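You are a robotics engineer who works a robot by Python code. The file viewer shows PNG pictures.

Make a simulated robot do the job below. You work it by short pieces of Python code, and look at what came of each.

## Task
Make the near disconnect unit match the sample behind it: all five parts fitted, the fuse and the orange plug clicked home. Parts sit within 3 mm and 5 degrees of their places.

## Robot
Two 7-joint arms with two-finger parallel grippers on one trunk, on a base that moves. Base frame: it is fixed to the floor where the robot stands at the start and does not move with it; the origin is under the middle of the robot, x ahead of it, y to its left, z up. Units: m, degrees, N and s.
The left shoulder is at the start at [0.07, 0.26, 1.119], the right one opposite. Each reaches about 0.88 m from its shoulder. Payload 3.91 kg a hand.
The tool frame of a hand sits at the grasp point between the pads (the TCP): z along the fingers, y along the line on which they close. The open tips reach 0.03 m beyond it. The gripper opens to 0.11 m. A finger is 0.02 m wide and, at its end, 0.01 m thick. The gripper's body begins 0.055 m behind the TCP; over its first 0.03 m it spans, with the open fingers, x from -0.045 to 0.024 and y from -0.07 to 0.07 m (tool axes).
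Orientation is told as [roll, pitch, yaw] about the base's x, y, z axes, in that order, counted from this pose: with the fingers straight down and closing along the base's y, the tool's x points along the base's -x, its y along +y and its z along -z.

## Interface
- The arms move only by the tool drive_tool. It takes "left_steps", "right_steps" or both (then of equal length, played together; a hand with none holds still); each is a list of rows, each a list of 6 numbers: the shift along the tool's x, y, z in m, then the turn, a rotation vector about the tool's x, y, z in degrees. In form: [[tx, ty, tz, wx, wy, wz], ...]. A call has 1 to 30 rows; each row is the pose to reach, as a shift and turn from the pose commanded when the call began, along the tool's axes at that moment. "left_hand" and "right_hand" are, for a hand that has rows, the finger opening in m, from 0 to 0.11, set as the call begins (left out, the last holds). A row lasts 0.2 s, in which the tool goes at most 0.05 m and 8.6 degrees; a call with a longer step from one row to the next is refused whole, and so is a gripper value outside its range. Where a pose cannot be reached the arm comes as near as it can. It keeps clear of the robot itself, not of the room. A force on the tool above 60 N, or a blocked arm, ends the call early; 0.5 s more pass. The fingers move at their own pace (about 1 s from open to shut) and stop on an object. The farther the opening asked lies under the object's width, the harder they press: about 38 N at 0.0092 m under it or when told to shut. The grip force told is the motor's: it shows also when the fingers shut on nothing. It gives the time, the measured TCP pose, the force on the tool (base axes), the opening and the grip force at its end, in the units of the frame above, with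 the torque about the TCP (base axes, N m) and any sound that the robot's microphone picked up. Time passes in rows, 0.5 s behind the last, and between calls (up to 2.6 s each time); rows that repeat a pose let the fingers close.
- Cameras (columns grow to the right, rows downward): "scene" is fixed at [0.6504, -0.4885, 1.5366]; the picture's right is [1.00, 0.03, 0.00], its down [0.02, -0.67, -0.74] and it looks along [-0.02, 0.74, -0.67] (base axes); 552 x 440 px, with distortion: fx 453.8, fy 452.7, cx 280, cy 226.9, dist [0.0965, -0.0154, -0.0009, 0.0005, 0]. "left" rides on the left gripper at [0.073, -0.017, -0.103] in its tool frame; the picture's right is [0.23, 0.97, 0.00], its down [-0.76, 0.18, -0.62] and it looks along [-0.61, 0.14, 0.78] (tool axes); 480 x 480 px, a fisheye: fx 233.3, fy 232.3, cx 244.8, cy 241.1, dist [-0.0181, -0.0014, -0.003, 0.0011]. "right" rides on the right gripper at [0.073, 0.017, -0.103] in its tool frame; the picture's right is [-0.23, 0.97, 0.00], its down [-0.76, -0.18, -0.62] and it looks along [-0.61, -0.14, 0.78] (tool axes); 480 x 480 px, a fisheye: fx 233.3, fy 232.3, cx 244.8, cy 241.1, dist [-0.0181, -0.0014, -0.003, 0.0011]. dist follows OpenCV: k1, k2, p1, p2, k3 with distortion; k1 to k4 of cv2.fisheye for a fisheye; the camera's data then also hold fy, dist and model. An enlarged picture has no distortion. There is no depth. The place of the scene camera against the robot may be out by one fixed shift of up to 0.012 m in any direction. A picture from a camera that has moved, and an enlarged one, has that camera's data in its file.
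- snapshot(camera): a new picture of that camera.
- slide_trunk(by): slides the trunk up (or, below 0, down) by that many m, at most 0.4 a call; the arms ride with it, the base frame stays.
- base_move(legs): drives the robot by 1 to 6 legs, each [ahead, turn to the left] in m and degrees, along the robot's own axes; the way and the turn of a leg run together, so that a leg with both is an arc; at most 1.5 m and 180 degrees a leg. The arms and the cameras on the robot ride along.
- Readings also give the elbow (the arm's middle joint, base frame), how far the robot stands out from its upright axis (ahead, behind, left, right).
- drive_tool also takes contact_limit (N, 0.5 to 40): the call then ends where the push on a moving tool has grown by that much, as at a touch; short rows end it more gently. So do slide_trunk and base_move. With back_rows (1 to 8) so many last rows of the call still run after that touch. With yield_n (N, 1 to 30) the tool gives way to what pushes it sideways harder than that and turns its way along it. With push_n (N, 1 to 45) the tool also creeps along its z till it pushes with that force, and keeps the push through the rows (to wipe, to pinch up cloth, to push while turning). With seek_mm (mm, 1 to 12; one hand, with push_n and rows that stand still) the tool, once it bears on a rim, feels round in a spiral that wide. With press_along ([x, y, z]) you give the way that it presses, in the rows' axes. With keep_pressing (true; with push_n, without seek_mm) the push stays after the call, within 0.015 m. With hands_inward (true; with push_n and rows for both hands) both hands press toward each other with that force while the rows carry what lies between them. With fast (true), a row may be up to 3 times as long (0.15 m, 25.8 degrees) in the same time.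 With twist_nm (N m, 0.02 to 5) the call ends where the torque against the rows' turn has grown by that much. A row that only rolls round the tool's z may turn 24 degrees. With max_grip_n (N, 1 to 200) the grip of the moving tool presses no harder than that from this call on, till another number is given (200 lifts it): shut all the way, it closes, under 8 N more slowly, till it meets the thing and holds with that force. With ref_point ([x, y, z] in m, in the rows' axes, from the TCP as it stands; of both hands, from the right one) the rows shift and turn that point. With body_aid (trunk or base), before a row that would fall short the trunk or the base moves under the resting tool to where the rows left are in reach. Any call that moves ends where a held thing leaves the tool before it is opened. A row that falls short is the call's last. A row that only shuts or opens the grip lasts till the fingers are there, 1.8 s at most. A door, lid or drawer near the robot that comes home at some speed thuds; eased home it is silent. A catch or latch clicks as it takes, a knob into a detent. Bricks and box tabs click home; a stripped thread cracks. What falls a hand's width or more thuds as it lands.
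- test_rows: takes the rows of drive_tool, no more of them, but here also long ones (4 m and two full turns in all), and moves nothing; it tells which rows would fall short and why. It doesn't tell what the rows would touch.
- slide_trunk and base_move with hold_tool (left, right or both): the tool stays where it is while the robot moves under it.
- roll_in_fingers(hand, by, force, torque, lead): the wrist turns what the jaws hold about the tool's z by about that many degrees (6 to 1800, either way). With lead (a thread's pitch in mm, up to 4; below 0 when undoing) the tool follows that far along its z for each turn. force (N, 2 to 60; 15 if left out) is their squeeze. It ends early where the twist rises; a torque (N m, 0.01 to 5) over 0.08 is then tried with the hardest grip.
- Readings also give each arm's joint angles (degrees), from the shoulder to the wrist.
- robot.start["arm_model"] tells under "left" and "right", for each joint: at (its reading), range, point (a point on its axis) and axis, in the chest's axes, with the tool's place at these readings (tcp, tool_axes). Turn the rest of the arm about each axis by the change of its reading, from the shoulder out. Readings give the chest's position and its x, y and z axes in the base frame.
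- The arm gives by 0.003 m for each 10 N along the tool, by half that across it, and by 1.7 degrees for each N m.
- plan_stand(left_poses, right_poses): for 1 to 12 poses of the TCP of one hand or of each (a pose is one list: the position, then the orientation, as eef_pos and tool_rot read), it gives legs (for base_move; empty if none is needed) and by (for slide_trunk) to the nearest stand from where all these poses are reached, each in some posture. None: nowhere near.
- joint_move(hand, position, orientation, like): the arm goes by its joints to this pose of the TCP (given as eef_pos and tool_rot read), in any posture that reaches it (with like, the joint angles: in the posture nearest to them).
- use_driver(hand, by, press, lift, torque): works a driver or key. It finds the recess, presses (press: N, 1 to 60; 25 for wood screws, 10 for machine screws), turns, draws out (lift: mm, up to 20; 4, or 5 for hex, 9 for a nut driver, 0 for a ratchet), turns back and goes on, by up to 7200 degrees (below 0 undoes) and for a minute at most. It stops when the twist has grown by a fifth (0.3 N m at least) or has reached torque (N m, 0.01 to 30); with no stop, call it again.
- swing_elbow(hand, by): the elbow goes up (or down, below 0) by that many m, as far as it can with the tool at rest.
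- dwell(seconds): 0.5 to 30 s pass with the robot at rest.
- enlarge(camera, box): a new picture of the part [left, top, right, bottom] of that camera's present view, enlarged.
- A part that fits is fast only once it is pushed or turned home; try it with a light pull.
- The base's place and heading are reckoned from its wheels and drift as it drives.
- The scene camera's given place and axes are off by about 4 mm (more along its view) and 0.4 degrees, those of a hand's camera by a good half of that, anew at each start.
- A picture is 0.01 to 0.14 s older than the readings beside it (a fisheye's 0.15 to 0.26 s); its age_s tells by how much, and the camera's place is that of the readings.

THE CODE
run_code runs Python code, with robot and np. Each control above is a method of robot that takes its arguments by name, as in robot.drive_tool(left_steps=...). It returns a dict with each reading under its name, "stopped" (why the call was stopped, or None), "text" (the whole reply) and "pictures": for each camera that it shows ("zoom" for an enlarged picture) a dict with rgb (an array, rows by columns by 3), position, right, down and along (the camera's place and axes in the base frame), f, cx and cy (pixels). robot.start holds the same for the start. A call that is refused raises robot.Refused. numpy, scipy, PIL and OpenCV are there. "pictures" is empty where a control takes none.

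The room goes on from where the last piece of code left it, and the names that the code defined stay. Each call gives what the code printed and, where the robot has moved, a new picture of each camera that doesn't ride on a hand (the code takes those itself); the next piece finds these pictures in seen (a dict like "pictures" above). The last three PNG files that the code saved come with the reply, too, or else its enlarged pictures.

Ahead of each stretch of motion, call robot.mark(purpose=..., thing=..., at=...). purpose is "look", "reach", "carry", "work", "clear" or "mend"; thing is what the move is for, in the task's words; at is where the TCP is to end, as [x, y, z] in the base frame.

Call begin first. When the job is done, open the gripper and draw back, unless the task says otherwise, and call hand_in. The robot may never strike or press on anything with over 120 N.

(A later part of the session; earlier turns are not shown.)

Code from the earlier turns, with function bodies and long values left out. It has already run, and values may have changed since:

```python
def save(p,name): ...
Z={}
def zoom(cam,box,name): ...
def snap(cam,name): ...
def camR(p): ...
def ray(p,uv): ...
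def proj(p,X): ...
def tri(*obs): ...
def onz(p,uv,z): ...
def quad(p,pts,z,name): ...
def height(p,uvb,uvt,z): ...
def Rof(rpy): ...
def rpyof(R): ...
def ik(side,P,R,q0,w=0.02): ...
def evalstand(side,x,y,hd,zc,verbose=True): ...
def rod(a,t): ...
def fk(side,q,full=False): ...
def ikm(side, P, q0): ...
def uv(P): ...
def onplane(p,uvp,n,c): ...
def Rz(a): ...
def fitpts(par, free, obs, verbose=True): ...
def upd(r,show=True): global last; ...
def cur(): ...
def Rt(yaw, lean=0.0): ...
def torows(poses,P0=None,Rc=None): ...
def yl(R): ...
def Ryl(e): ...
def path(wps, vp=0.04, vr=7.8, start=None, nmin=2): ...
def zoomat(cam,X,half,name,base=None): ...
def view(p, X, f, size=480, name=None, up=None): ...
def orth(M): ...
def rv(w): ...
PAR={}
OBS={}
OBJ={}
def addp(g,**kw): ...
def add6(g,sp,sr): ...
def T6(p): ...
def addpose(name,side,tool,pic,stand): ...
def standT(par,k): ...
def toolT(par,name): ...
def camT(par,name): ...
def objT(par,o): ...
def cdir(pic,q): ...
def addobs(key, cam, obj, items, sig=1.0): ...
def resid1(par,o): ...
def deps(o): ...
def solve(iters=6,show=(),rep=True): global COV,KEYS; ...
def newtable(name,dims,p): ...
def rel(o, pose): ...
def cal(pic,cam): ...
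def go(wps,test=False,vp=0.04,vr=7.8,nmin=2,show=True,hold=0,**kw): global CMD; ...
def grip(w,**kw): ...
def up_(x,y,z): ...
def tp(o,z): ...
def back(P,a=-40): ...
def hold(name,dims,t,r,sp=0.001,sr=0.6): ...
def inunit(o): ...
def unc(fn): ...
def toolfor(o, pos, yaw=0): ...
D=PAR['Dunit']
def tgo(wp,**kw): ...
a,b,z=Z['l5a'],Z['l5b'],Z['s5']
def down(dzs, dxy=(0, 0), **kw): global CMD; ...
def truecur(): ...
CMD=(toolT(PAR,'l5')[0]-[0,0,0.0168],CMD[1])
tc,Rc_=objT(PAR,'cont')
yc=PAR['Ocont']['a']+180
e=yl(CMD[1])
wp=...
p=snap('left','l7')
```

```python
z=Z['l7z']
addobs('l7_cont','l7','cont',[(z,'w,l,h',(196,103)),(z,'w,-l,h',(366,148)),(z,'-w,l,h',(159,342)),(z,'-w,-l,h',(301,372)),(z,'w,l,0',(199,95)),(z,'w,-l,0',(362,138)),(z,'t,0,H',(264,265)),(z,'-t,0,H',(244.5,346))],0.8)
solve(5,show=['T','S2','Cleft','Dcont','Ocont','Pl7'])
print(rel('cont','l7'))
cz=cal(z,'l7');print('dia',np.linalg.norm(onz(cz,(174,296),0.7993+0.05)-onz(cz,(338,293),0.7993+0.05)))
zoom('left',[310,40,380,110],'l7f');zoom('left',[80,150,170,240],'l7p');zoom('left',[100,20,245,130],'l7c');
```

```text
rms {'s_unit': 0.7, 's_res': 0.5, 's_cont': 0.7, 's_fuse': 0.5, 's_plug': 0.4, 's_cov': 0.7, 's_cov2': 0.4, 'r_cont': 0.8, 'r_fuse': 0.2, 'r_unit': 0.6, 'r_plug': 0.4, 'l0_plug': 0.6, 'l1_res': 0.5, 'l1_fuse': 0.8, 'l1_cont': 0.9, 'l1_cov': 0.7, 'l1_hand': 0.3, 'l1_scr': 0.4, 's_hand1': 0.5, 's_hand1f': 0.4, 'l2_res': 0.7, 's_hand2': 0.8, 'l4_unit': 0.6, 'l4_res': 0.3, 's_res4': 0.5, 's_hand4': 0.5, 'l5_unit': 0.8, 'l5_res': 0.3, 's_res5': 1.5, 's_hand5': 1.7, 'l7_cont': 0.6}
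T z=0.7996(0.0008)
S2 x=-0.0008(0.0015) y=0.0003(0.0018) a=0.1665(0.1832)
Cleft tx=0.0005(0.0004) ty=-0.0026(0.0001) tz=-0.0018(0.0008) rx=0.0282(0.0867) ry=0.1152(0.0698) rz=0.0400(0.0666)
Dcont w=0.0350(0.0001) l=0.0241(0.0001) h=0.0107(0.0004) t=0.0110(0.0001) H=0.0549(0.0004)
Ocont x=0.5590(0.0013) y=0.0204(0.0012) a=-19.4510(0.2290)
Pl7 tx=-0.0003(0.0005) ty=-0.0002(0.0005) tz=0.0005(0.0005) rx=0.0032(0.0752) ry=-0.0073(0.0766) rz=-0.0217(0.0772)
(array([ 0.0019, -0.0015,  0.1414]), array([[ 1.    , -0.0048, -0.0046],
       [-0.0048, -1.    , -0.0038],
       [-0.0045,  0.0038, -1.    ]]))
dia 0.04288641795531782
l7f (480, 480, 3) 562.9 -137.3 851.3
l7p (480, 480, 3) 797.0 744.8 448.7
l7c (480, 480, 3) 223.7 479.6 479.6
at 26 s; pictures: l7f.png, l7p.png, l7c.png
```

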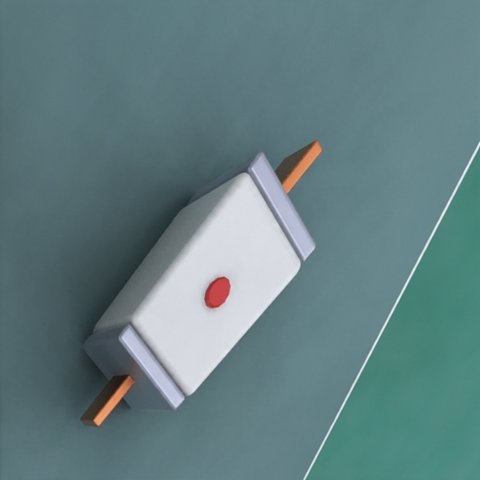

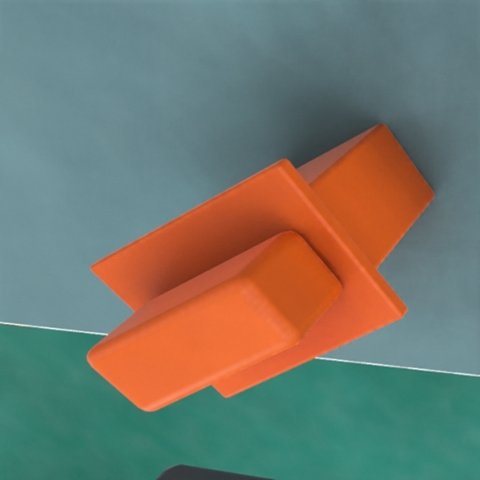

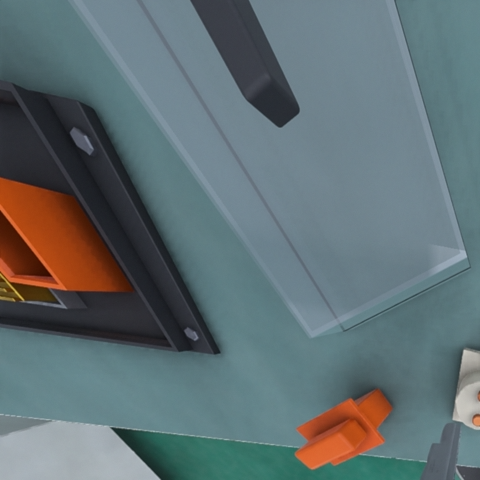

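```python
z=Z['l7f'];addobs('l7_fuse','l7','fuse',[(z,'0,0,hd',(218.5,293.5)),(z,'w,-l,h',(262,150)),(z,'-w,-l,h',(317,247)),(z,'-w,l,h',(176,410)),(z,'w,l,h',(119,336)),(z,'0,b,b1',(95.5,424)),(z,'0,-b,b1',(320,144))],1.0)
z=Z['l7p'];addobs('l7_plug','l7','plug',[(z,'w,-l,h',(281,160)),(z,'w,l,h',(90,268)),(z,'-w,-l,h',(404,317)),(z,'-w,l,h',(226,399)),(z,'bw,-bl,0',(383,121)),(z,'-bw,-bl,0',(437,195))],1.0)
solve(4,rep=False,show=['Ocont','Ofuse','Dfuse','Oplug','Dplug'])
CMD=toolT(PAR,'l7');tc,Rc_=objT(PAR,'cont');yc=PAR['Ocont']['a']+180
r=tgo([list(tc+[0,0,0.10])+[yc,0,0],list(tc+[0,0,0.051])+[yc,0,0]],vp=0.02,left_hand=0.068)
if r['stopped'] is None:
    r=grip(0.0)
p=snap('left','l8');addpose('l8','left',cur(),p,2)
zoom('left',[180,135,330,285],'l8z');zoomat('scene',tc+[0,0,0.035],36,'s8');
```

```text
Ocont x=0.5585(0.0012) y=0.0208(0.0011) a=-19.4744(0.2216)
Ofuse x=0.6436(0.0013) y=-0.0829(0.0012) a=46.4127(0.2690)
Dfuse w=0.0133(0.0001) l=0.0206(0.0001) h=0.0346(0.0004) b=0.0349(0.0002) b0=0.0097(0.0008) b1=0.0235(0.0005) hd=0.0363(0.0005)
Oplug x=0.5551(0.0012) y=0.1434(0.0009) a=17.8929(0.2387)
Dplug w=0.0210(0.0001) l=0.0300(0.0002) h=0.0702(0.0007) h0=0.0660(0.0007) bw=0.0124(0.0002) bl=0.0203(0.0006) gw=0.0085(0.0002) gl=0.0221(0.0004) H=0.0978(0.0008)
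7 every row is in reach
time: 28.2
left_eef_pos: [0.5603, 0.019, 0.8487]
left_tool_rot: [0.2, 0.1, 160.1]
left_ft_force: [0.2, -0.9, 0.3]
left_wrist_torque: [0.02, -0.02, 0.03]
left_grip_width: 0.068
left_grasp_force: 0.0
left_joint angles: [90.1, 16.9, -119.0, 111.2, -62.4, -10.1, -8.8]
left_elbow: [0.6046, 0.2231, 1.2275]
left joints allow a turn about the tool's z of: [170.0, -180.0]
robot x, y, heading: [0.1143, -0.0467, -9.4]
chest position: [0.1112, -0.0465, 1.2405]
stopped: None
time: 29.4
left_eef_pos: [0.5601, 0.019, 0.8488]
left_tool_rot: [0.2, 0.1, 160.1]
left_ft_force: [-1.3, 0.2, 1.6]
left_mean force: [0.3, 0.09, 0.1]
left_wrist_torque: [-0.03, -0.04, -0.02]
left_grip_width: 0.0435
left_grasp_force: 37.8
left_joint angles: [90.1, 17.0, -119.0, 111.2, -62.4, -10.1, -8.8]
left_elbow: [0.6046, 0.2231, 1.2275]
left joints allow a turn about the tool's z of: [170.0, -180.0]
robot x, y, heading: [0.1143, -0.0467, -9.4]
chest position: [0.1111, -0.0465, 1.2405]
stopped: None
l8z (480, 480, 3) 660.6 204.4 345.5
s8 (443, 552, 3) 2795.5 533.6 -368.3
at 29 s; pictures: scene, l8.png, l8z.png, s8.png
```

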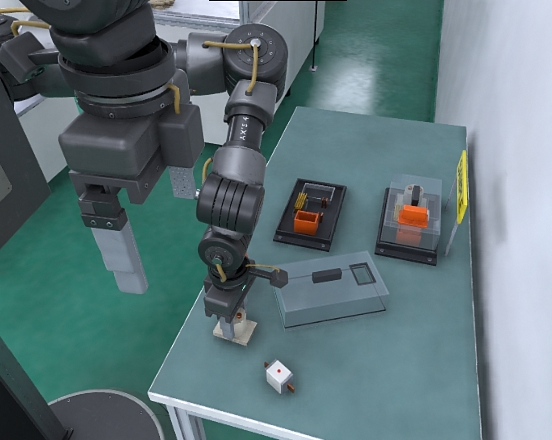

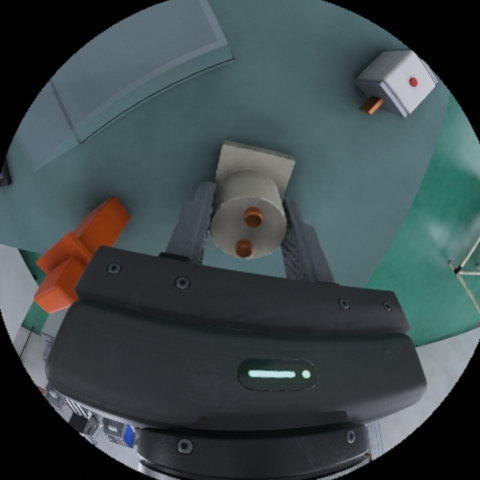

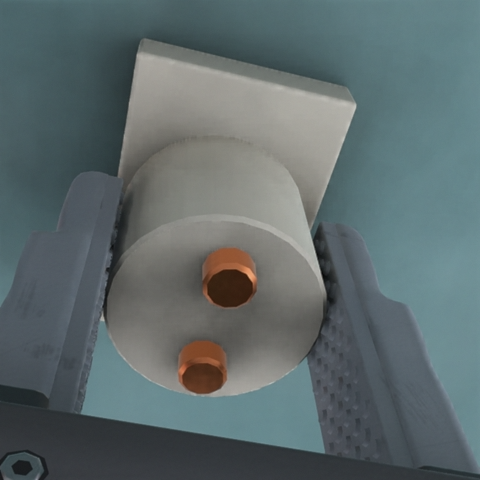

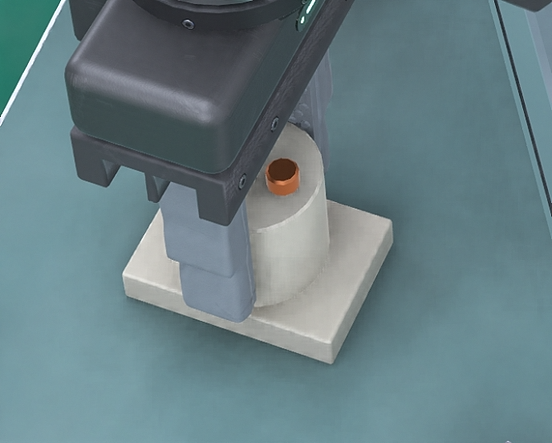

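```python
newtable('cont8','Dcont',PAR['Ocont']);OBJ['hand8']=('tool','Dhand','l8')
z=Z['l8z'];contpts=[(z,'w,l,h',(136,52)),(z,'w,-l,h',(357,106)),(z,'w,l,0',(141,37)),(z,'w,-l,0',(349,88)),(z,'t,0,H',(230,288)),(z,'-t,0,H',(202.5,378.5))]
addobs('l8_cont','l8','cont8',contpts,0.9)
z=Z['s8'];addobs('s_cont8','scene','cont8',[(z,'-w,-l,0',(125,296)),(z,'-w,-l,h',(121,274)),(z,'w,-l,0',(332,365)),(z,'w,-l,h',(331,345)),(z,'w,l,h',(393,220)),(z,'t,0,H',(283,169.5))],0.9)
addobs('s_hand8','scene','hand8',[(z,'sx,s2,sz',(242.5,181.5)),(z,'sx,s1,sz',(275.5,123.5))],0.8)
solve(5,show=['T','Dcont','Ocont8','Pl8'])
t,r=rel('cont8','l8');print(t,r);hold('cont','Dcont',t,r,0.0005,0.25)
OBJ['contH']=('held','Dcont','l8','Hcont')
CMD=toolT(PAR,'l8');D=PAR['Dunit'];e=yl(CMD[1])
end=toolfor('contH',[D['cx'],D['cy'],0.026])
robot.mark(purpose='carry',thing='contactor',at=[float(x) for x in toolfor('contH',[D['cx'],D['cy'],D['ph']])[:3]])
wp=[list(CMD[0]+[0,0,0.06])+list(e),list(CMD[0]+[0.02,0.04,0.12])+list(e),toolfor('contH',[-0.02,-0.12,0.115]),toolfor('contH',[D['cx'],D['cy']-0.008,0.075]),end]
r=tgo(wp)
p=snap('left','l9');addpose('l9','left',cur(),p,2)
zoom('left',[180,135,330,285],'l9z');zoom('left',[185,90,355,200],'l9a');zoom('scene',[283,158,353,214],'s9');
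```

```text
rms {'s_unit': 0.6, 's_res': 0.6, 's_cont': 0.5, 's_fuse': 0.5, 's_plug': 0.4, 's_cov': 0.7, 's_cov2': 0.4, 'r_cont': 0.8, 'r_fuse': 0.3, 'r_unit': 0.6, 'r_plug': 0.4, 'l0_plug': 0.6, 'l1_res': 0.5, 'l1_fuse': 0.9, 'l1_cont': 1.0, 'l1_cov': 0.7, 'l1_hand': 0.5, 'l1_scr': 0.4, 's_hand1': 0.5, 's_hand1f': 0.4, 'l2_res': 0.7, 's_hand2': 0.8, 'l4_unit': 0.6, 'l4_res': 0.3, 's_res4': 0.5, 's_hand4': 0.4, 'l5_unit': 0.8, 'l5_res': 0.3, 's_res5': 1.5, 's_hand5': 1.8, 'l7_cont': 0.8, 'l7_fuse': 0.3, 'l7_plug': 0.9, 'l8_cont': 0.6, 's_cont8': 0.5, 's_hand8': 0.3}
T z=0.7997(0.0008)
Dcont w=0.0349(0.0001) l=0.0241(0.0001) h=0.0110(0.0003) t=0.0111(0.0001) H=0.0553(0.0003)
Ocont8 x=0.5582(0.0012) y=0.0208(0.0011) a=-19.6799(0.2446)
Pl8 tx=0.0001(0.0004) ty=0.0001(0.0004) tz=-0.0000(0.0004) rx=-0.0222(0.0728) ry=0.0086(0.0733) rz=0.0027(0.0772)
[-0.001  -0.0001  0.05  ] [[ 1.     -0.002   0.0023]
 [-0.002  -1.      0.0051]
 [ 0.0023 -0.0051 -1.    ]]
17 every row is in reach
time: 33.9
left_eef_pos: [0.7339, 0.429, 0.877]
left_tool_rot: [0.3, 0.1, 165.8]
left_ft_force: [0.6, 0.1, -3.0]
left_wrist_torque: [0.0, 0.01, 0.01]
left_grip_width: 0.0435
left_grasp_force: 37.8
left_joint angles: [93.2, 53.4, -123.2, 65.0, -62.3, 14.4, -80.2]
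left_elbow: [0.5149, 0.4436, 1.236]
left joints allow a turn about the tool's z of: [100.0, -260.0]
robot x, y, heading: [0.1143, -0.0467, -9.4]
chest position: [0.1119, -0.0451, 1.2424]
stopped: None
l9z (480, 480, 3) 660.6 204.4 345.5
l9a (480, 480, 3) 513.2 160.2 506.0
s9 (443, 552, 3) 3586.8 -23.6 544.4
at 34 s; pictures: scene, l9z.png, l9a.png, s9.png
```

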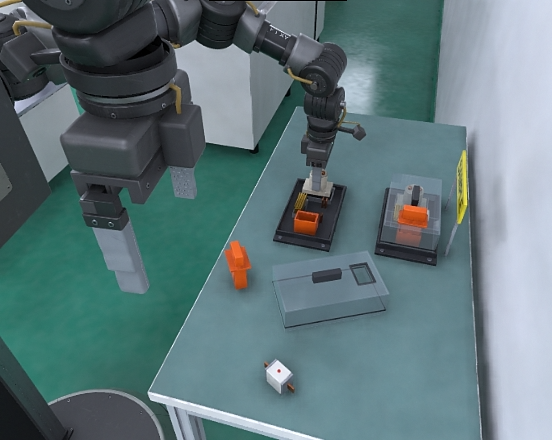

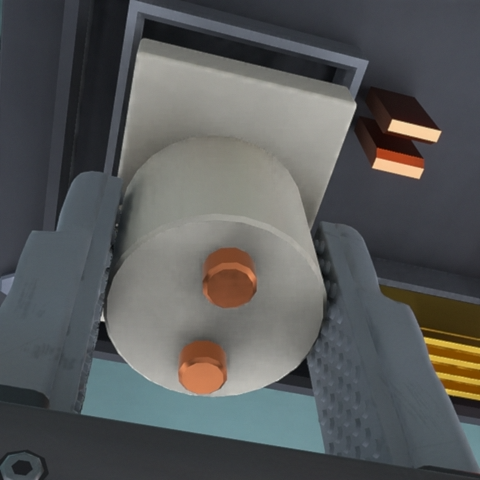

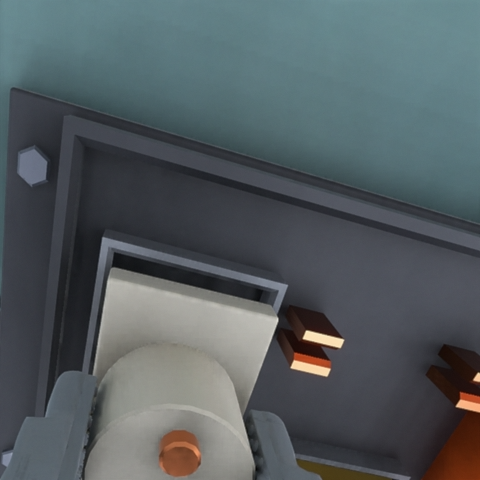

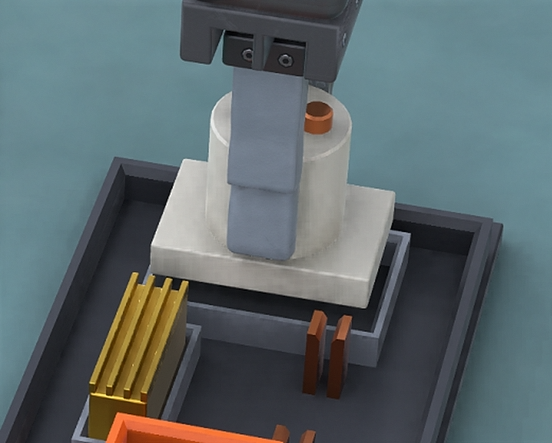

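```python
a,b,z=Z['l9a'],Z['l9z'],Z['s9']
addobs('l9_unit','l9','unit',[(a,'pw,pl,ph',(10,89)),(a,'rw,rl,rh',(64,114)),(a,'cx+cw,cy+cl,ch',(103,236)),(a,'cx+cw,cy-cl,ch',(288,284.5)),(b,'cx+cw,cy-cl,ch',(369,60.5)),
(b,'fx+fw,fy+fl,fh',(391.5,119.5)),(b,'fx+fw,fy+fi,fh',(441,131)),(b,'fx-fw,fy+fl,fh',(371.5,167.5)),(b,'fx-fw,fy+fi,fh',(420,179))],0.8)
OBJ['cont9']=('held','Dcont','l9','Hcont')
addobs('l9_cont','l9','cont9',[(b,e,(q[0],q[1]-0.5)) for _,e,q in contpts],0.9)
addobs('s_cont9','scene','cont9',[(z,'-w,-l,0',(149,273)),(z,'-w,-l,h',(150,243)),(z,'w,-l,0',(367,309)),(z,'w,-l,h',(370,280)),(z,'w,l,h',(396,192)),(z,'-w,l,h',(183,158)),(z,'t,0,H',(318,110))],0.9)
addobs('s_unit9','scene','unit',[(z,'cx+cw,cy+cl,ch',(411,233)),(z,'cx+cw,cy-cl,ch',(379,337)),(z,'cx+cw,cy-cl,ph',(376,367)),(z,'-rw,rl,rh',(114,157)),(z,'rw,rl,rh',(494,218))],0.9)
solve(5,show=['T','S2','Cleft','Hcont','Pl9'])
print(unc(lambda:inunit('cont9')),D['cx'],D['cy'],D['ph'])
```

```text
rms {'s_unit': 0.7, 's_res': 0.6, 's_cont': 0.6, 's_fuse': 0.5, 's_plug': 0.4, 's_cov': 0.7, 's_cov2': 0.4, 'r_cont': 0.8, 'r_fuse': 0.3, 'r_unit': 0.6, 'r_plug': 0.4, 'l0_plug': 0.6, 'l1_res': 0.6, 'l1_fuse': 0.9, 'l1_cont': 1.0, 'l1_cov': 0.7, 'l1_hand': 0.5, 'l1_scr': 0.4, 's_hand1': 0.5, 's_hand1f': 0.4, 'l2_res': 0.7, 's_hand2': 0.8, 'l4_unit': 0.7, 'l4_res': 0.3, 's_res4': 0.4, 's_hand4': 0.5, 'l5_unit': 0.8, 'l5_res': 0.3, 's_res5': 1.4, 's_hand5': 1.7, 'l7_cont': 0.8, 'l7_fuse': 0.3, 'l7_plug': 0.9, 'l8_cont': 0.6, 's_cont8': 0.5, 's_hand8': 0.4, 'l9_unit': 0.7, 'l9_cont': 0.6, 's_cont9': 0.7, 's_unit9': 0.5}
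T z=0.7996(0.0005)
S2 x=-0.0012(0.0013) y=0.0011(0.0016) a=0.1474(0.1764)
Cleft tx=0.0005(0.0003) ty=-0.0026(0.0001) tz=-0.0014(0.0005) rx=-0.0233(0.0740) ry=0.1301(0.0599) rz=0.0448(0.0584)
Hcont tx=0.0001(0.0002) ty=0.0001(0.0002) tz=0.0001(0.0004) rx=-0.0468(0.1559) ry=0.1224(0.1694) rz=0.0244(0.1546)
Pl9 tx=0.0001(0.0004) ty=-0.0000(0.0004) tz=-0.0010(0.0004) rx=-0.0033(0.0780) ry=0.0170(0.0771) rz=0.0118(0.0694)
(array([-0.0013,  0.064 ,  0.0269, -0.044 ,  0.1224,  0.4008]), array([0.0001, 0.0002, 0.0004, 0.1706, 0.1741, 0.1618])) -5.174133181031204e-05 0.06388563696304438 0.007687051723222104
at 34 s; pictures: none, as the robot has not moved
```

```python
def insert(o,xy,zs,yaw=0,**kw):
    global CMD
    W=[toolfor(o,[xy[0],xy[1],z],yaw) for z in zs];ps=[(np.array(w[:3]),Ryl(w[3:])) for w in W]
    r=upd(robot.drive_tool(left_steps=torows(ps,*CMD),**kw));CMD=ps[-1]
    print('object z now about',zs[-1]+truecur()[0][2]-CMD[0][2]);return r
CMD=toolT(PAR,'l9')
r=insert('cont9',(D['cx'],D['cy']),[0.024,0.020,0.016,0.012,0.0095,0.008,0.007,0.006],contact_limit=5)
zoom('scene',[283,158,353,214],'s10');zoom('left',[180,135,330,285],'l10z');
```

```text
time: 35.8
left_eef_pos: [0.734, 0.4286, 0.8576]
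left_tool_rot: [0.2, 0.5, 165.3]
left_ft_force: [0.0, -0.9, 0.1]
left_wrist_torque: [-0.05, 0.12, 0.01]
left_grip_width: 0.0435
left_grasp_force: 38.1
left_joint angles: [90.4, 52.6, -123.0, 63.2, -59.7, 14.4, -80.8]
left_elbow: [0.5185, 0.4389, 1.2253]
left joints allow a turn about the tool's z of: [100.0, -270.0]
robot x, y, heading: [0.1143, -0.0467, -9.4]
chest position: [0.1115, -0.0455, 1.2425]
stopped: None
object z now about 0.008099253468336176
s10 (443, 552, 3) 3586.8 -23.6 544.4
l10z (480, 480, 3) 660.6 204.4 345.5
at 36 s; pictures: scene, s10.png, l10z.png
```

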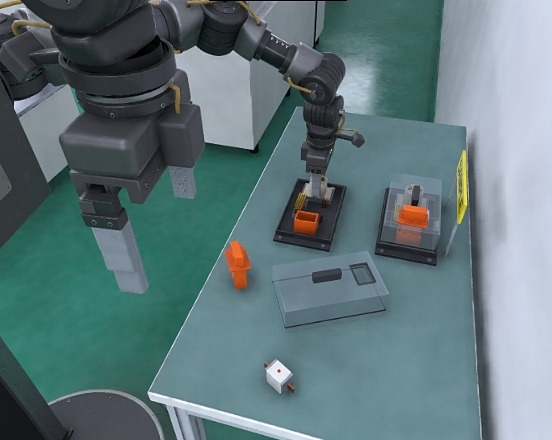

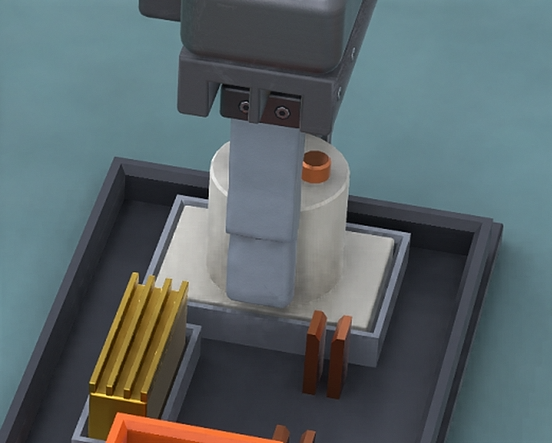

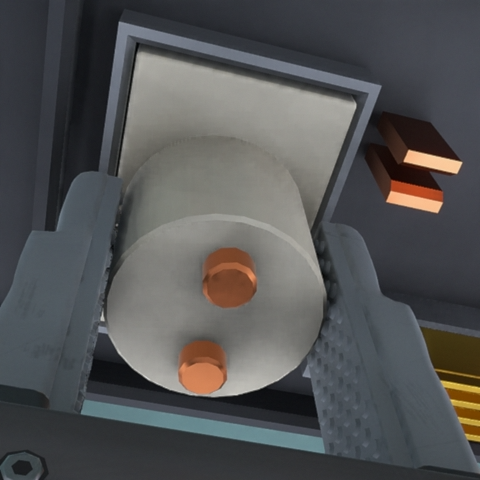

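```python
robot.mark(purpose='clear',thing='contactor',at=[float(x) for x in CMD[0]+[0,0,0.06]])
r=grip(0.056)
tf,Rf=objT(PAR,'fuse');yf=PAR['Ofuse']['a']+90;e=yl(CMD[1])
robot.mark(purpose='reach',thing='fuse',at=[float(x) for x in tf+[0,0,0.041]])
wp=[list(CMD[0]+[0,0,0.055])+list(e),list(CMD[0]+[-0.008,-0.05,0.092])+[e[0]-3,0,0],[0.665,0.02,0.945,yf+5,0,0],list(tf+[0,0,0.10])+[yf,0,0]]
r=tgo(wp)
p=snap('left','l11');addpose('l11','left',cur(),p,2)
zoomat('left',tf+[0,0,0.025],60,'l11z');zoom('scene',[283,165,353,221],'s11');
```

```text
time: 36.3
left_eef_pos: [0.7355, 0.4288, 0.8555]
left_tool_rot: [0.2, 0.3, 165.3]
left_ft_force: [-1.2, 0.0, -0.8]
left_mean force: [-0.02, 0.01, 0.52]
left_wrist_torque: [-0.02, -0.02, 0.02]
left_grip_width: 0.0556
left_grasp_force: 0.1
left_joint angles: [90.2, 52.4, -123.1, 62.9, -59.7, 14.6, -80.9]
left_elbow: [0.5154, 0.438, 1.2269]
left joints allow a turn about the tool's z of: [100.0, -270.0]
robot x, y, heading: [0.1143, -0.0467, -9.4]
chest position: [0.1117, -0.0453, 1.2424]
stopped: None
17 every row is in reach
time: 40.2
left_eef_pos: [0.644, -0.0832, 0.9005]
left_tool_rot: [0.1, 0.1, 136.2]
left_ft_force: [-0.7, -0.1, -0.4]
left_wrist_torque: [0.02, 0.02, 0.02]
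left_grip_width: 0.0556
left_grasp_force: 0.1
left_joint angles: [94.3, 3.2, -114.1, 84.4, -66.5, 6.4, -42.8]
left_elbow: [0.5976, 0.1309, 1.2567]
left joints allow a turn about the tool's z of: [140.0, -220.0]
robot x, y, heading: [0.1143, -0.0467, -9.4]
chest position: [0.112, -0.045, 1.2382]
stopped: None
l11z (480, 480, 3) 803.8 243.0 497.2
s11 (443, 552, 3) 3586.8 -23.6 489.1
at 40 s; pictures: scene, l11.png, l11z.png, s11.png
```

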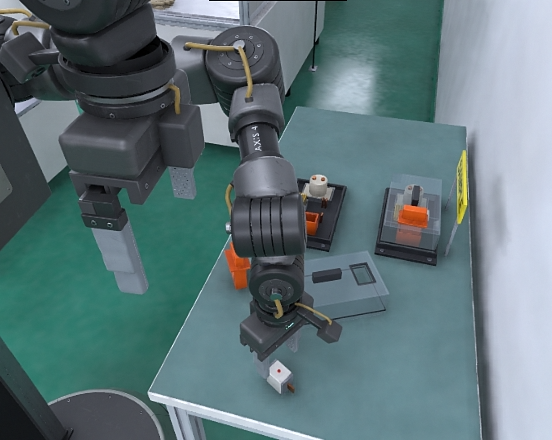

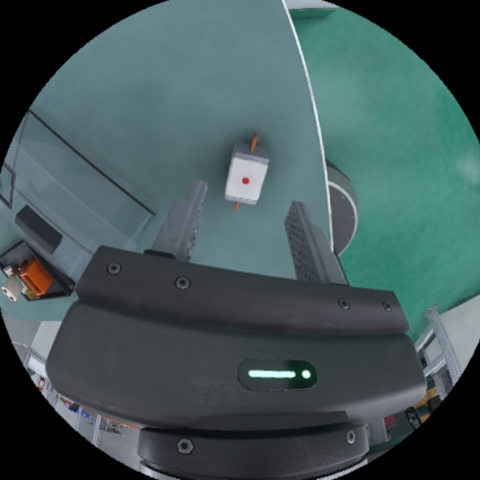

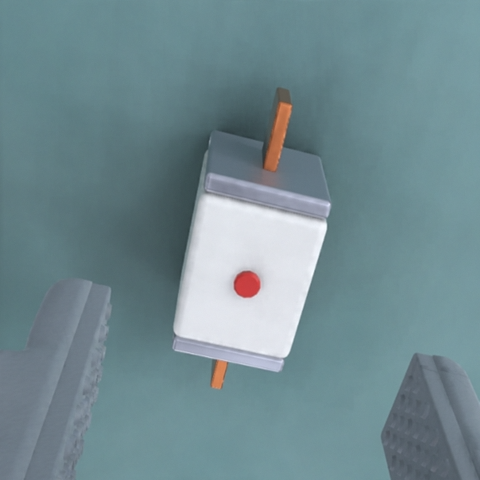

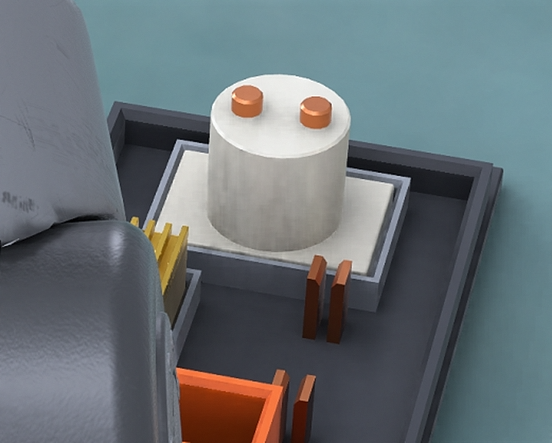

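```python
z=Z['l11z'];addobs('l11_fuse','l11','fuse',[(z,'0,0,hd',(247,285.5)),(z,'w,-l,h',(206,173)),(z,'-w,-l,h',(332,204)),(z,'-w,l,h',(282,373)),(z,'w,l,h',(172,350)),(z,'w,-l,0',(211,130)),(z,'-w,-l,0',(320,156)),(z,'0,b,b1',(216.5,388.5)),(z,'0,-b,b1',(285.5,104)),(z,'0,-b,b0',(283,89))],0.9)
solve(4,rep=False,show=['Ofuse','Dfuse','Pl11']);rr=resid1(PAR,OBS['l11_fuse']);print(rr.round(1));print(rel('fuse','l11'))
assert np.abs(rr).max()<4
CMD=toolT(PAR,'l11');tf,Rf=objT(PAR,'fuse');yf=PAR['Ofuse']['a']+90
r=tgo([list(tf+[0,0,0.041])+[yf,0,0]],vp=0.02)
if r['stopped'] is None: r=grip(0.0)
p=snap('left','l12');addpose('l12','left',cur(),p,2)
zoom('left',[185,140,315,270],'l12z');zoomat('scene',tf+[0,0,0.035],36,'s12');
```

```text
Ofuse x=0.6433(0.0013) y=-0.0824(0.0012) a=46.4400(0.2213)
Dfuse w=0.0134(0.0001) l=0.0206(0.0001) h=0.0345(0.0003) b=0.0348(0.0001) b0=0.0097(0.0007) b1=0.0236(0.0004) hd=0.0364(0.0004)
Pl11 tx=-0.0002(0.0004) ty=-0.0011(0.0004) tz=-0.0005(0.0005) rx=-0.0186(0.0770) ry=-0.0090(0.0774) rz=-0.0076(0.0766)
[ 0.4  0.8  0.2 -0.1 -0.   0.4 -0.6 -0.3  0.  -0.3 -0.5  1.1 -0.1 -0.5  0.2 -0.3  0.1 -0.3 -0.  -0. ]
(array([ 0.0016, -0.0014,  0.1   ]), array([[-0.0016, -1.    ,  0.0022],
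       [-1.    ,  0.0016,  0.0006],
       [-0.0006, -0.0022, -1.    ]]))
5 every row is in reach
time: 41.6
left_eef_pos: [0.6448, -0.085, 0.8406]
left_tool_rot: [-0.2, -0.2, 136.2]
left_ft_force: [0.0, 0.4, 0.3]
left_wrist_torque: [0.04, 0.04, -0.01]
left_grip_width: 0.0556
left_grasp_force: 0.0
left_joint angles: [88.1, 1.1, -117.4, 77.8, -63.1, 3.7, -46.4]
left_elbow: [0.5936, 0.1151, 1.2124]
left joints allow a turn about the tool's z of: [140.0, -230.0]
robot x, y, heading: [0.1143, -0.0467, -9.4]
chest position: [0.112, -0.0452, 1.2382]
stopped: None
time: 43.0
left_eef_pos: [0.6447, -0.0836, 0.8419]
left_tool_rot: [-0.2, -0.2, 136.2]
left_ft_force: [0.2, -0.6, 0.5]
left_mean force: [0.07, 0.16, 0.25]
left_wrist_torque: [-0.01, 0.01, 0.01]
left_grip_width: 0.0272
left_grasp_force: 37.5
left_joint angles: [88.1, 1.2, -117.4, 78.0, -63.1, 3.6, -46.4]
left_elbow: [0.5944, 0.1169, 1.2127]
left joints allow a turn about the tool's z of: [140.0, -230.0]
robot x, y, heading: [0.1143, -0.0467, -9.4]
chest position: [0.1118, -0.0453, 1.2382]
stopped: None
l12z (480, 480, 3) 777.8 219.4 377.8
s12 (443, 552, 3) 2800.4 263.8 -678.8
at 43 s; pictures: scene, l12.png, l12z.png, s12.png
```

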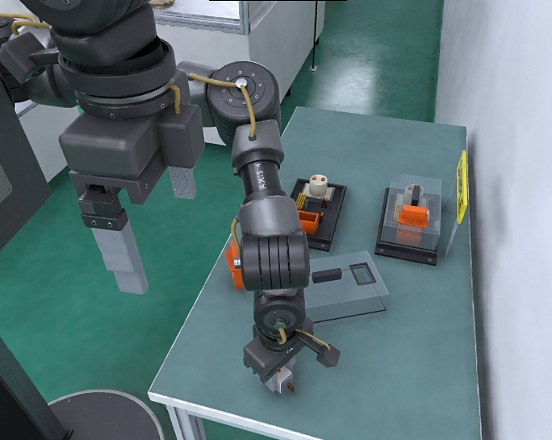

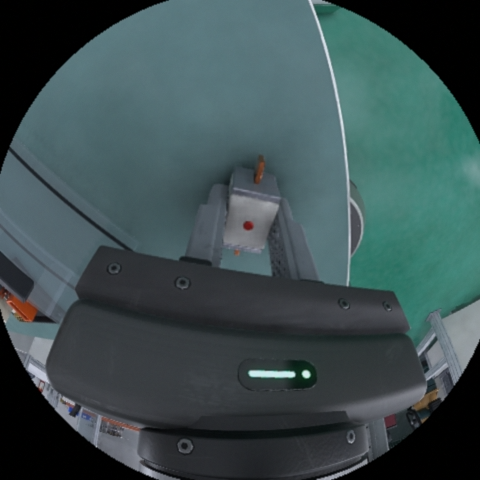

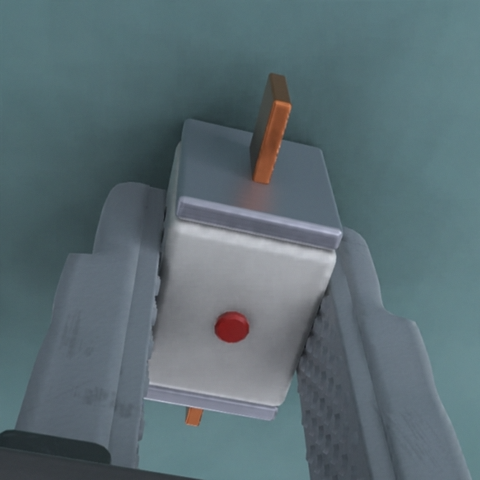

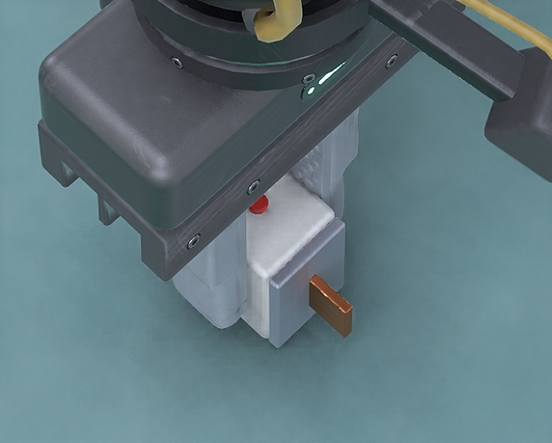

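```python
newtable('fuse12','Dfuse',PAR['Ofuse']);OBJ['hand12']=('tool','Dhand','l12')
z=Z['l12z'];fusepts=[(z,'0,0,hd',(232,329)),(z,'w,-l,h',(178,198)),(z,'-w,-l,h',(343,233)),(z,'-w,l,h',(274,421)),(z,'w,-l,0',(184,118)),(z,'-w,-l,0',(321,149)),(z,'0,b,b1',(191.5,425)),(z,'0,-b,b1',(283.5,104)),(z,'0,-b,b0',(277,74.5)),(z,'0,-l,b1',(261,181.5))]
addobs('l12_fuse','l12','fuse12',fusepts,0.9)
z=Z['s12'];addobs('s_fuse12','scene','fuse12',[(z,'-w,-l,0',(277,349)),(z,'-w,-l,h',(277,287)),(z,'w,-l,h',(346,224)),(z,'0,-b,b1',(349,309)),(z,'0,-b,b0',(348,336))],0.9)
addobs('s_hand12','scene','hand12',[(z,'sx,s2,sz',(193.5,241.5)),(z,'sx,s1,sz',(253.5,187.5)),(z,'sx,-s1,sz',(392,61.5))],0.8)
solve(5,show=['T','Dfuse','Ofuse12','Pl12'])
t,r=rel('fuse12','l12');print(t,r);hold('fuse','Dfuse',t,r,0.0005,0.25)
assert max(np.abs(resid1(PAR,OBS[k])).max() for k in ['l12_fuse','s_fuse12'])<4
OBJ['fuseH']=('held','Dfuse','l12','Hfuse')
CMD=toolT(PAR,'l12');e=yl(CMD[1])
robot.mark(purpose='carry',thing='fuse',at=[float(x) for x in toolfor('fuseH',[D['fx'],D['fy'],D['ph']])[:3]])
wp=[list(CMD[0]+[0,0,0.05])+list(e),list(CMD[0]+[0.012,0.055,0.108])+[e[0]-8,0,0],toolfor('fuseH',[D['fx'],-0.12,0.108],12),toolfor('fuseH',[D['fx'],D['fy']-0.008,0.075]),toolfor('fuseH',[D['fx'],D['fy'],0.036])]
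r=tgo(wp)
p=snap('left','l13');addpose('l13','left',cur(),p,2)
zoom('left',[185,140,315,270],'l13z');zoom('left',[225,75,355,205],'l13a');zoom('scene',[283,165,353,221],'s13');
```

```text
rms {'s_unit': 0.7, 's_res': 0.5, 's_cont': 0.6, 's_fuse': 0.6, 's_plug': 0.4, 's_cov': 0.7, 's_cov2': 0.4, 'r_cont': 0.8, 'r_fuse': 0.2, 'r_unit': 0.6, 'r_plug': 0.4, 'l0_plug': 0.6, 'l1_res': 0.6, 'l1_fuse': 0.9, 'l1_cont': 0.9, 'l1_cov': 0.7, 'l1_hand': 0.5, 'l1_scr': 0.4, 's_hand1': 0.5, 's_hand1f': 0.4, 'l2_res': 0.7, 's_hand2': 0.8, 'l4_unit': 0.7, 'l4_res': 0.3, 's_res4': 0.4, 's_hand4': 0.4, 'l5_unit': 0.8, 'l5_res': 0.3, 's_res5': 1.4, 's_hand5': 1.7, 'l7_cont': 0.8, 'l7_fuse': 0.3, 'l7_plug': 0.9, 'l8_cont': 0.6, 's_cont8': 0.5, 's_hand8': 0.4, 'l9_unit': 0.7, 'l9_cont': 0.6, 's_cont9': 0.7, 's_unit9': 0.5, 'l11_fuse': 0.4, 'l12_fuse': 1.3, 's_fuse12': 0.5, 's_hand12': 0.2}
T z=0.7999(0.0005)
Dfuse w=0.0134(0.0001) l=0.0206(0.0001) h=0.0342(0.0002) b=0.0348(0.0001) b0=0.0092(0.0004) b1=0.0234(0.0003) hd=0.0364(0.0003)
Ofuse12 x=0.6433(0.0013) y=-0.0819(0.0012) a=46.4564(0.2397)
Pl12 tx=0.0005(0.0003) ty=0.0003(0.0004) tz=-0.0005(0.0004) rx=-0.0249(0.0704) ry=0.0021(0.0721) rz=-0.0086(0.0769)
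[-0.0003  0.0002  0.0413] [[-0.002  -1.     -0.0029]
 [-1.      0.002  -0.0044]
 [ 0.0044  0.0029 -1.    ]]
Traceback (most recent call last):
  File "code44", line 9, in <module>
    assert max(np.abs(resid1(PAR,OBS[k])).max() for k in ['l12_fuse','s_fuse12'])<4
           ^^^^^^^^^^^^^^^^^^^^^^^^^^^^^^^^^^^^^^^^^^^^^^^^^^^^^^^^^^^^^^^^^^^^^^^^
AssertionError
at 43 s; pictures: none, as the robot has not moved
```

```python
rr=resid1(PAR,OBS['l12_fuse']).reshape(2,-1);print(rr.round(1));bad=np.abs(rr).max(0).argmax();print(fusepts[bad][1:]);fusepts.pop(bad)
addobs('l12_fuse','l12','fuse12',fusepts,0.9);solve(3,rep=False)
t,r=rel('fuse12','l12');print(t);hold('fuse','Dfuse',t,r,0.0005,0.25)
OBJ['fuseH']=('held','Dfuse','l12','Hfuse')
CMD=toolT(PAR,'l12');e=yl(CMD[1])
robot.mark(purpose='carry',thing='fuse',at=[float(x) for x in toolfor('fuseH',[D['fx'],D['fy'],D['ph']])[:3]])
wp=[list(CMD[0]+[0,0,0.05])+list(e),list(CMD[0]+[0.012,0.055,0.108])+[e[0]-8,0,0],toolfor('fuseH',[D['fx'],-0.12,0.108],12),toolfor('fuseH',[D['fx'],D['fy']-0.008,0.075]),toolfor('fuseH',[D['fx'],D['fy'],0.036])]
r=tgo(wp)
p=snap('left','l13');addpose('l13','left',cur(),p,2)
zoom('left',[185,140,315,270],'l13z');zoom('left',[225,75,355,205],'l13a');zoom('scene',[283,165,353,221],'s13');
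```

```text
[[-0.9  0.1  0.2 -0.3  2.1  0.7  0.4 -1.   0.5 -1.8]
 [-0.2 -0.   0.3  0.2 -0.6 -0.6 -0.2 -0.4  0.1  4.6]]
('0,-l,b1', (261, 181.5))
[-0.0003  0.0002  0.0414]
16 every row is in reach
time: 46.7
left_eef_pos: [0.7408, 0.3535, 0.875]
left_tool_rot: [-0.3, -0.3, 75.5]
left_ft_force: [-0.2, -0.2, -1.3]
left_wrist_torque: [-0.01, -0.02, 0.01]
left_grip_width: 0.0272
left_grasp_force: 38.5
left_joint angles: [97.4, 46.9, -130.8, 73.6, -56.8, 13.9, -156.0]
left_elbow: [0.5377, 0.4106, 1.2554]
left joints allow a turn about the tool's z of: [20.0, -340.0]
robot x, y, heading: [0.1143, -0.0467, -9.4]
chest position: [0.1116, -0.0468, 1.241]
stopped: None
l13z (480, 480, 3) 777.8 219.4 377.8
l13a (480, 480, 3) 576.4 81.7 570.2
s13 (443, 552, 3) 3586.8 -23.6 489.1
at 47 s; pictures: scene, l13z.png, l13a.png, s13.png
```

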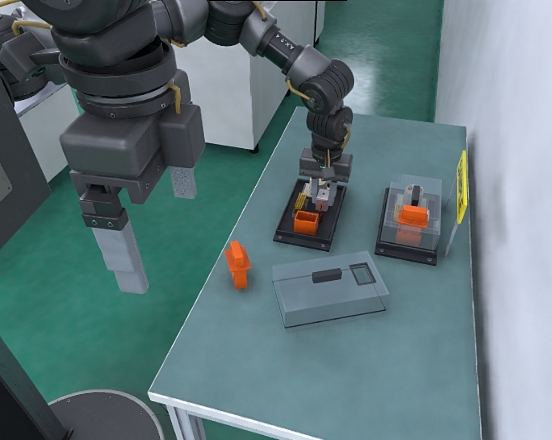

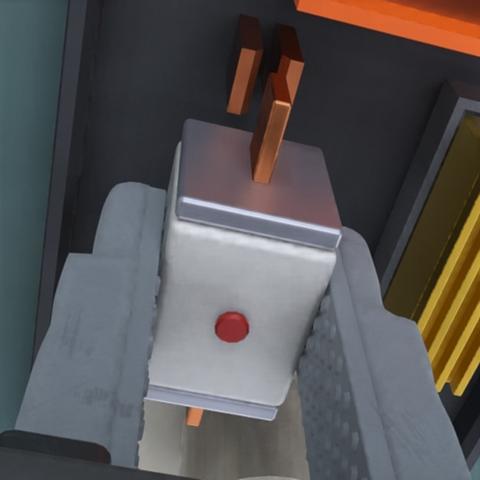

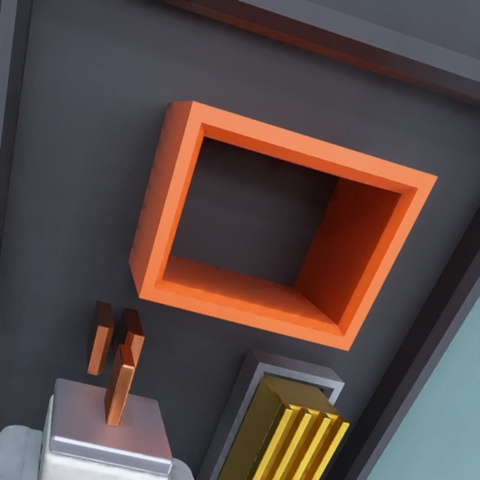

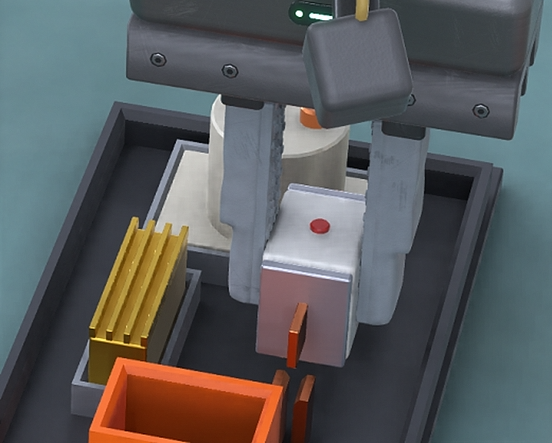

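```python
a,b,z=Z['l13a'],Z['l13z'],Z['s13']
addobs('l13_unit','l13','unit',[(a,'sx+sw,sy-sl,sh',(192.5,100)),(a,'sx-sw,sy-sl,sh',(438.5,177.5)),(a,'sx-sw,sy+sl,sh',(348.5,351)),(a,'sx+sw,sy+sl,sh',(139,297.5)),(a,'sx+sw,sy-sl,ph',(169,102)),(a,'sx+sw,sy+sl,ph',(128,259)),(a,'ex-ew,ey-el,ch',(345,383)),
(b,'fx+fw,fy-fl,fh',(242,48)),(b,'fx+fw,fy-fi,fh',(227,111)),(b,'fx-fw,fy-fl,fh',(304.5,63)),(b,'fx+fw,fy-fl,ph',(240,13)),(b,'fx-fw,fy-fl,ph',(294,27))],0.8)
OBJ['fuse13']=('held','Dfuse','l13','Hfuse');OBJ['hand13']=('tool','Dhand','l13')
addobs('l13_fuse','l13','fuse13',[(b,e,q) for _,e,q in fusepts],0.9)
addobs('s_fuse13','scene','fuse13',[(z,'0,0,hd',(320,224.5)),(z,'-w,-l,0',(255,352)),(z,'w,-l,0',(343,368)),(z,'-w,-l,h',(261,265)),(z,'w,-l,h',(352,281)),(z,'0,-b,b1',(293.5,333)),(z,'0,-b,b0',(291.5,367))],0.9)
addobs('s_hand13','scene','hand13',[(z,'sx,s2,sz',(158,59.5)),(z,'sx,s1,sz',(230,71)),(z,'sx,-s2,sz',(481,110.5))],0.8)
solve(5,show=['Dunit','Hfuse','Pl13'])
print(unc(lambda:inunit('fuse13')),D['fx'],D['fy'],D['ph'])
```

```text
rms {'s_unit': 0.7, 's_res': 0.5, 's_cont': 0.6, 's_fuse': 0.6, 's_plug': 0.4, 's_cov': 0.7, 's_cov2': 0.4, 'r_cont': 0.8, 'r_fuse': 0.1, 'r_unit': 0.6, 'r_plug': 0.4, 'l0_plug': 0.6, 'l1_res': 0.6, 'l1_fuse': 0.9, 'l1_cont': 0.9, 'l1_cov': 0.7, 'l1_hand': 0.6, 'l1_scr': 0.4, 's_hand1': 0.4, 's_hand1f': 0.4, 'l2_res': 0.8, 's_hand2': 0.8, 'l4_unit': 0.6, 'l4_res': 0.3, 's_res4': 0.5, 's_hand4': 0.4, 'l5_unit': 0.9, 'l5_res': 0.3, 's_res5': 1.4, 's_hand5': 1.7, 'l7_cont': 0.9, 'l7_fuse': 0.4, 'l7_plug': 0.9, 'l8_cont': 0.6, 's_cont8': 0.5, 's_hand8': 0.4, 'l9_unit': 0.8, 'l9_cont': 0.6, 's_cont9': 0.7, 's_unit9': 0.5, 'l11_fuse': 0.4, 'l12_fuse': 0.6, 's_fuse12': 0.6, 's_hand12': 0.3, 'l13_unit': 0.6, 'l13_fuse': 0.5, 's_fuse13': 0.8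, 's_hand13': 0.4}
Dunit pw=0.0656(0.0001) pl=0.1216(0.0002) ph=0.0075(0.0003) rw=0.0637(0.0001) rl=0.1053(0.0002) rh=0.0207(0.0003) cx=-0.0000(0.0002) cy=0.0638(0.0002) cw=0.0390(0.0001) cl=0.0280(0.0001) ch=0.0195(0.0003) ex=-0.0289(0.0001) ey=-0.0049(0.0002) ew=0.0130(0.0001) el=0.0319(0.0001) sx=-0.0000(0.0001) sy=-0.0677(0.0002) sw=0.0249(0.0001) sl=0.0169(0.0001) sh=0.0456(0.0003) fx=0.0248(0.0001) fy=-0.0050(0.0001) fw=0.0059(0.0000) fl=0.0344(0.0001) fi=0.0222(0.0001) fh=0.0313(0.0003)
Hfuse tx=0.0001(0.0001) ty=0.0001(0.0002) tz=0.0000(0.0004) rx=0.1067(0.1711) ry=-0.1567(0.1664) rz=-0.0129(0.1319)
Pl13 tx=0.0001(0.0003) ty=0.0006(0.0003) tz=0.0002(0.0003) rx=0.0376(0.0723) ry=0.0880(0.0625) rz=-0.0201(0.0676)
(array([ 0.025 , -0.0048,  0.0345,  0.2637, -0.0905,  0.0523]), array([0.0002, 0.0002, 0.0004, 0.1852, 0.1744, 0.1458])) 0.024835953958176307 -0.005004329617325677 0.007459140472259774
at 47 s; pictures: none, as the robot has not moved
```

```python
CMD=toolT(PAR,'l13')
r=insert('fuse13',(D['fx'],D['fy']),[0.030,0.026,0.022,0.019,0.016,0.0135,0.011,0.009,0.0075],contact_limit=6)
zoom('scene',[283,170,353,226],'s14');zoom('left',[185,140,315,270],'l14z');
```

```text
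time: 48.9
left_eef_pos: [0.7416, 0.3535, 0.8505]
left_tool_rot: [-0.3, 0.1, 75.5]
left_ft_force: [0.9, 2.0, 2.0]
left_wrist_torque: [0.09, -0.01, -0.02]
left_grip_width: 0.0272
left_grasp_force: 38.2
left_joint angles: [93.7, 46.1, -130.6, 71.1, -54.0, 13.8, -156.5]
left_elbow: [0.5431, 0.4072, 1.2385]
left joints allow a turn about the tool's z of: [20.0, -350.0]
robot x, y, heading: [0.1143, -0.0467, -9.4]
chest position: [0.1113, -0.0471, 1.2411]
stopped: None
object z now about 0.009259247561327011
s14 (443, 552, 3) 3586.8 -23.6 449.7
l14z (480, 480, 3) 777.8 219.4 377.8
at 49 s; pictures: scene, s14.png, l14z.png
```

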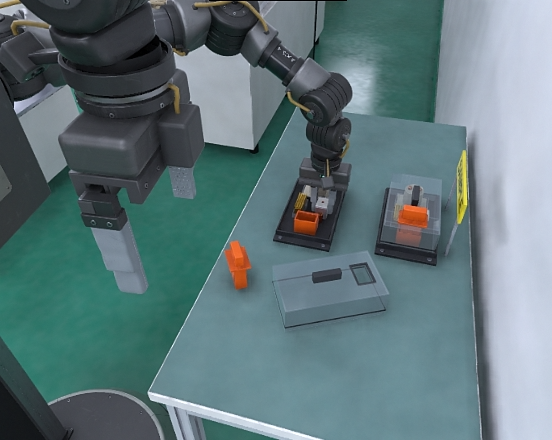

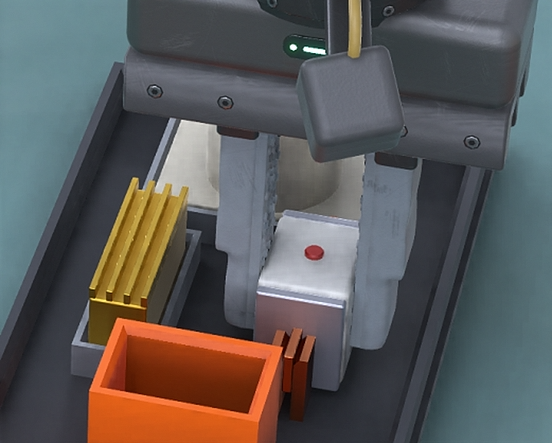

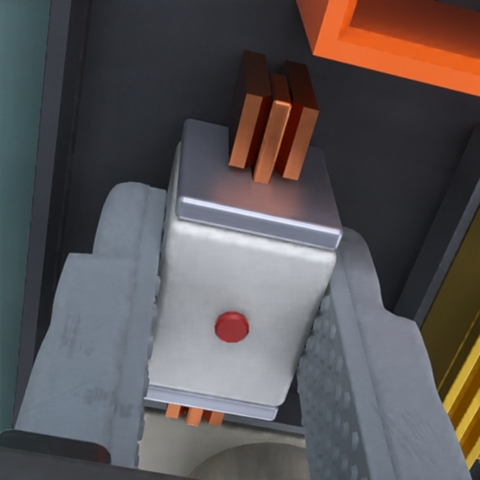

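```python
robot.mark(purpose='work',thing='fuse',at=[float(x) for x in CMD[0]])
r=upd(robot.drive_tool(left_steps=[[0]*6]*6,push_n=25))
print('obj z',truecur()[0][2]-CMD[0][2]+0.0075)
zoom('scene',[283,170,353,226],'s15');zoom('left',[185,140,315,270],'l15z');
```

```text
time: 50.3
left_eef_pos: [0.7413, 0.3541, 0.8493]
left_tool_rot: [-0.2, -0.1, 75.4]
left_ft_force: [0.2, 4.4, 24.8]
left_mean force: [0.21, 3.45, 17.76]
left_wrist_torque: [0.14, 0.31, -0.01]
left_grip_width: 0.0272
left_grasp_force: 37.8
left_joint angles: [93.1, 45.5, -130.7, 69.7, -53.9, 14.5, -157.0]
left_elbow: [0.5444, 0.4021, 1.2351]
left joints allow a turn about the tool's z of: [20.0, -350.0]
robot x, y, heading: [0.1143, -0.0467, -9.4]
chest position: [0.1085, -0.0473, 1.2401]
heard: snap
stopped: None
obj z 0.00805924756132708
s15 (443, 552, 3) 3586.8 -23.6 449.7
l15z (480, 480, 3) 777.8 219.4 377.8
at 50 s; pictures: scene, s15.png, l15z.png
```

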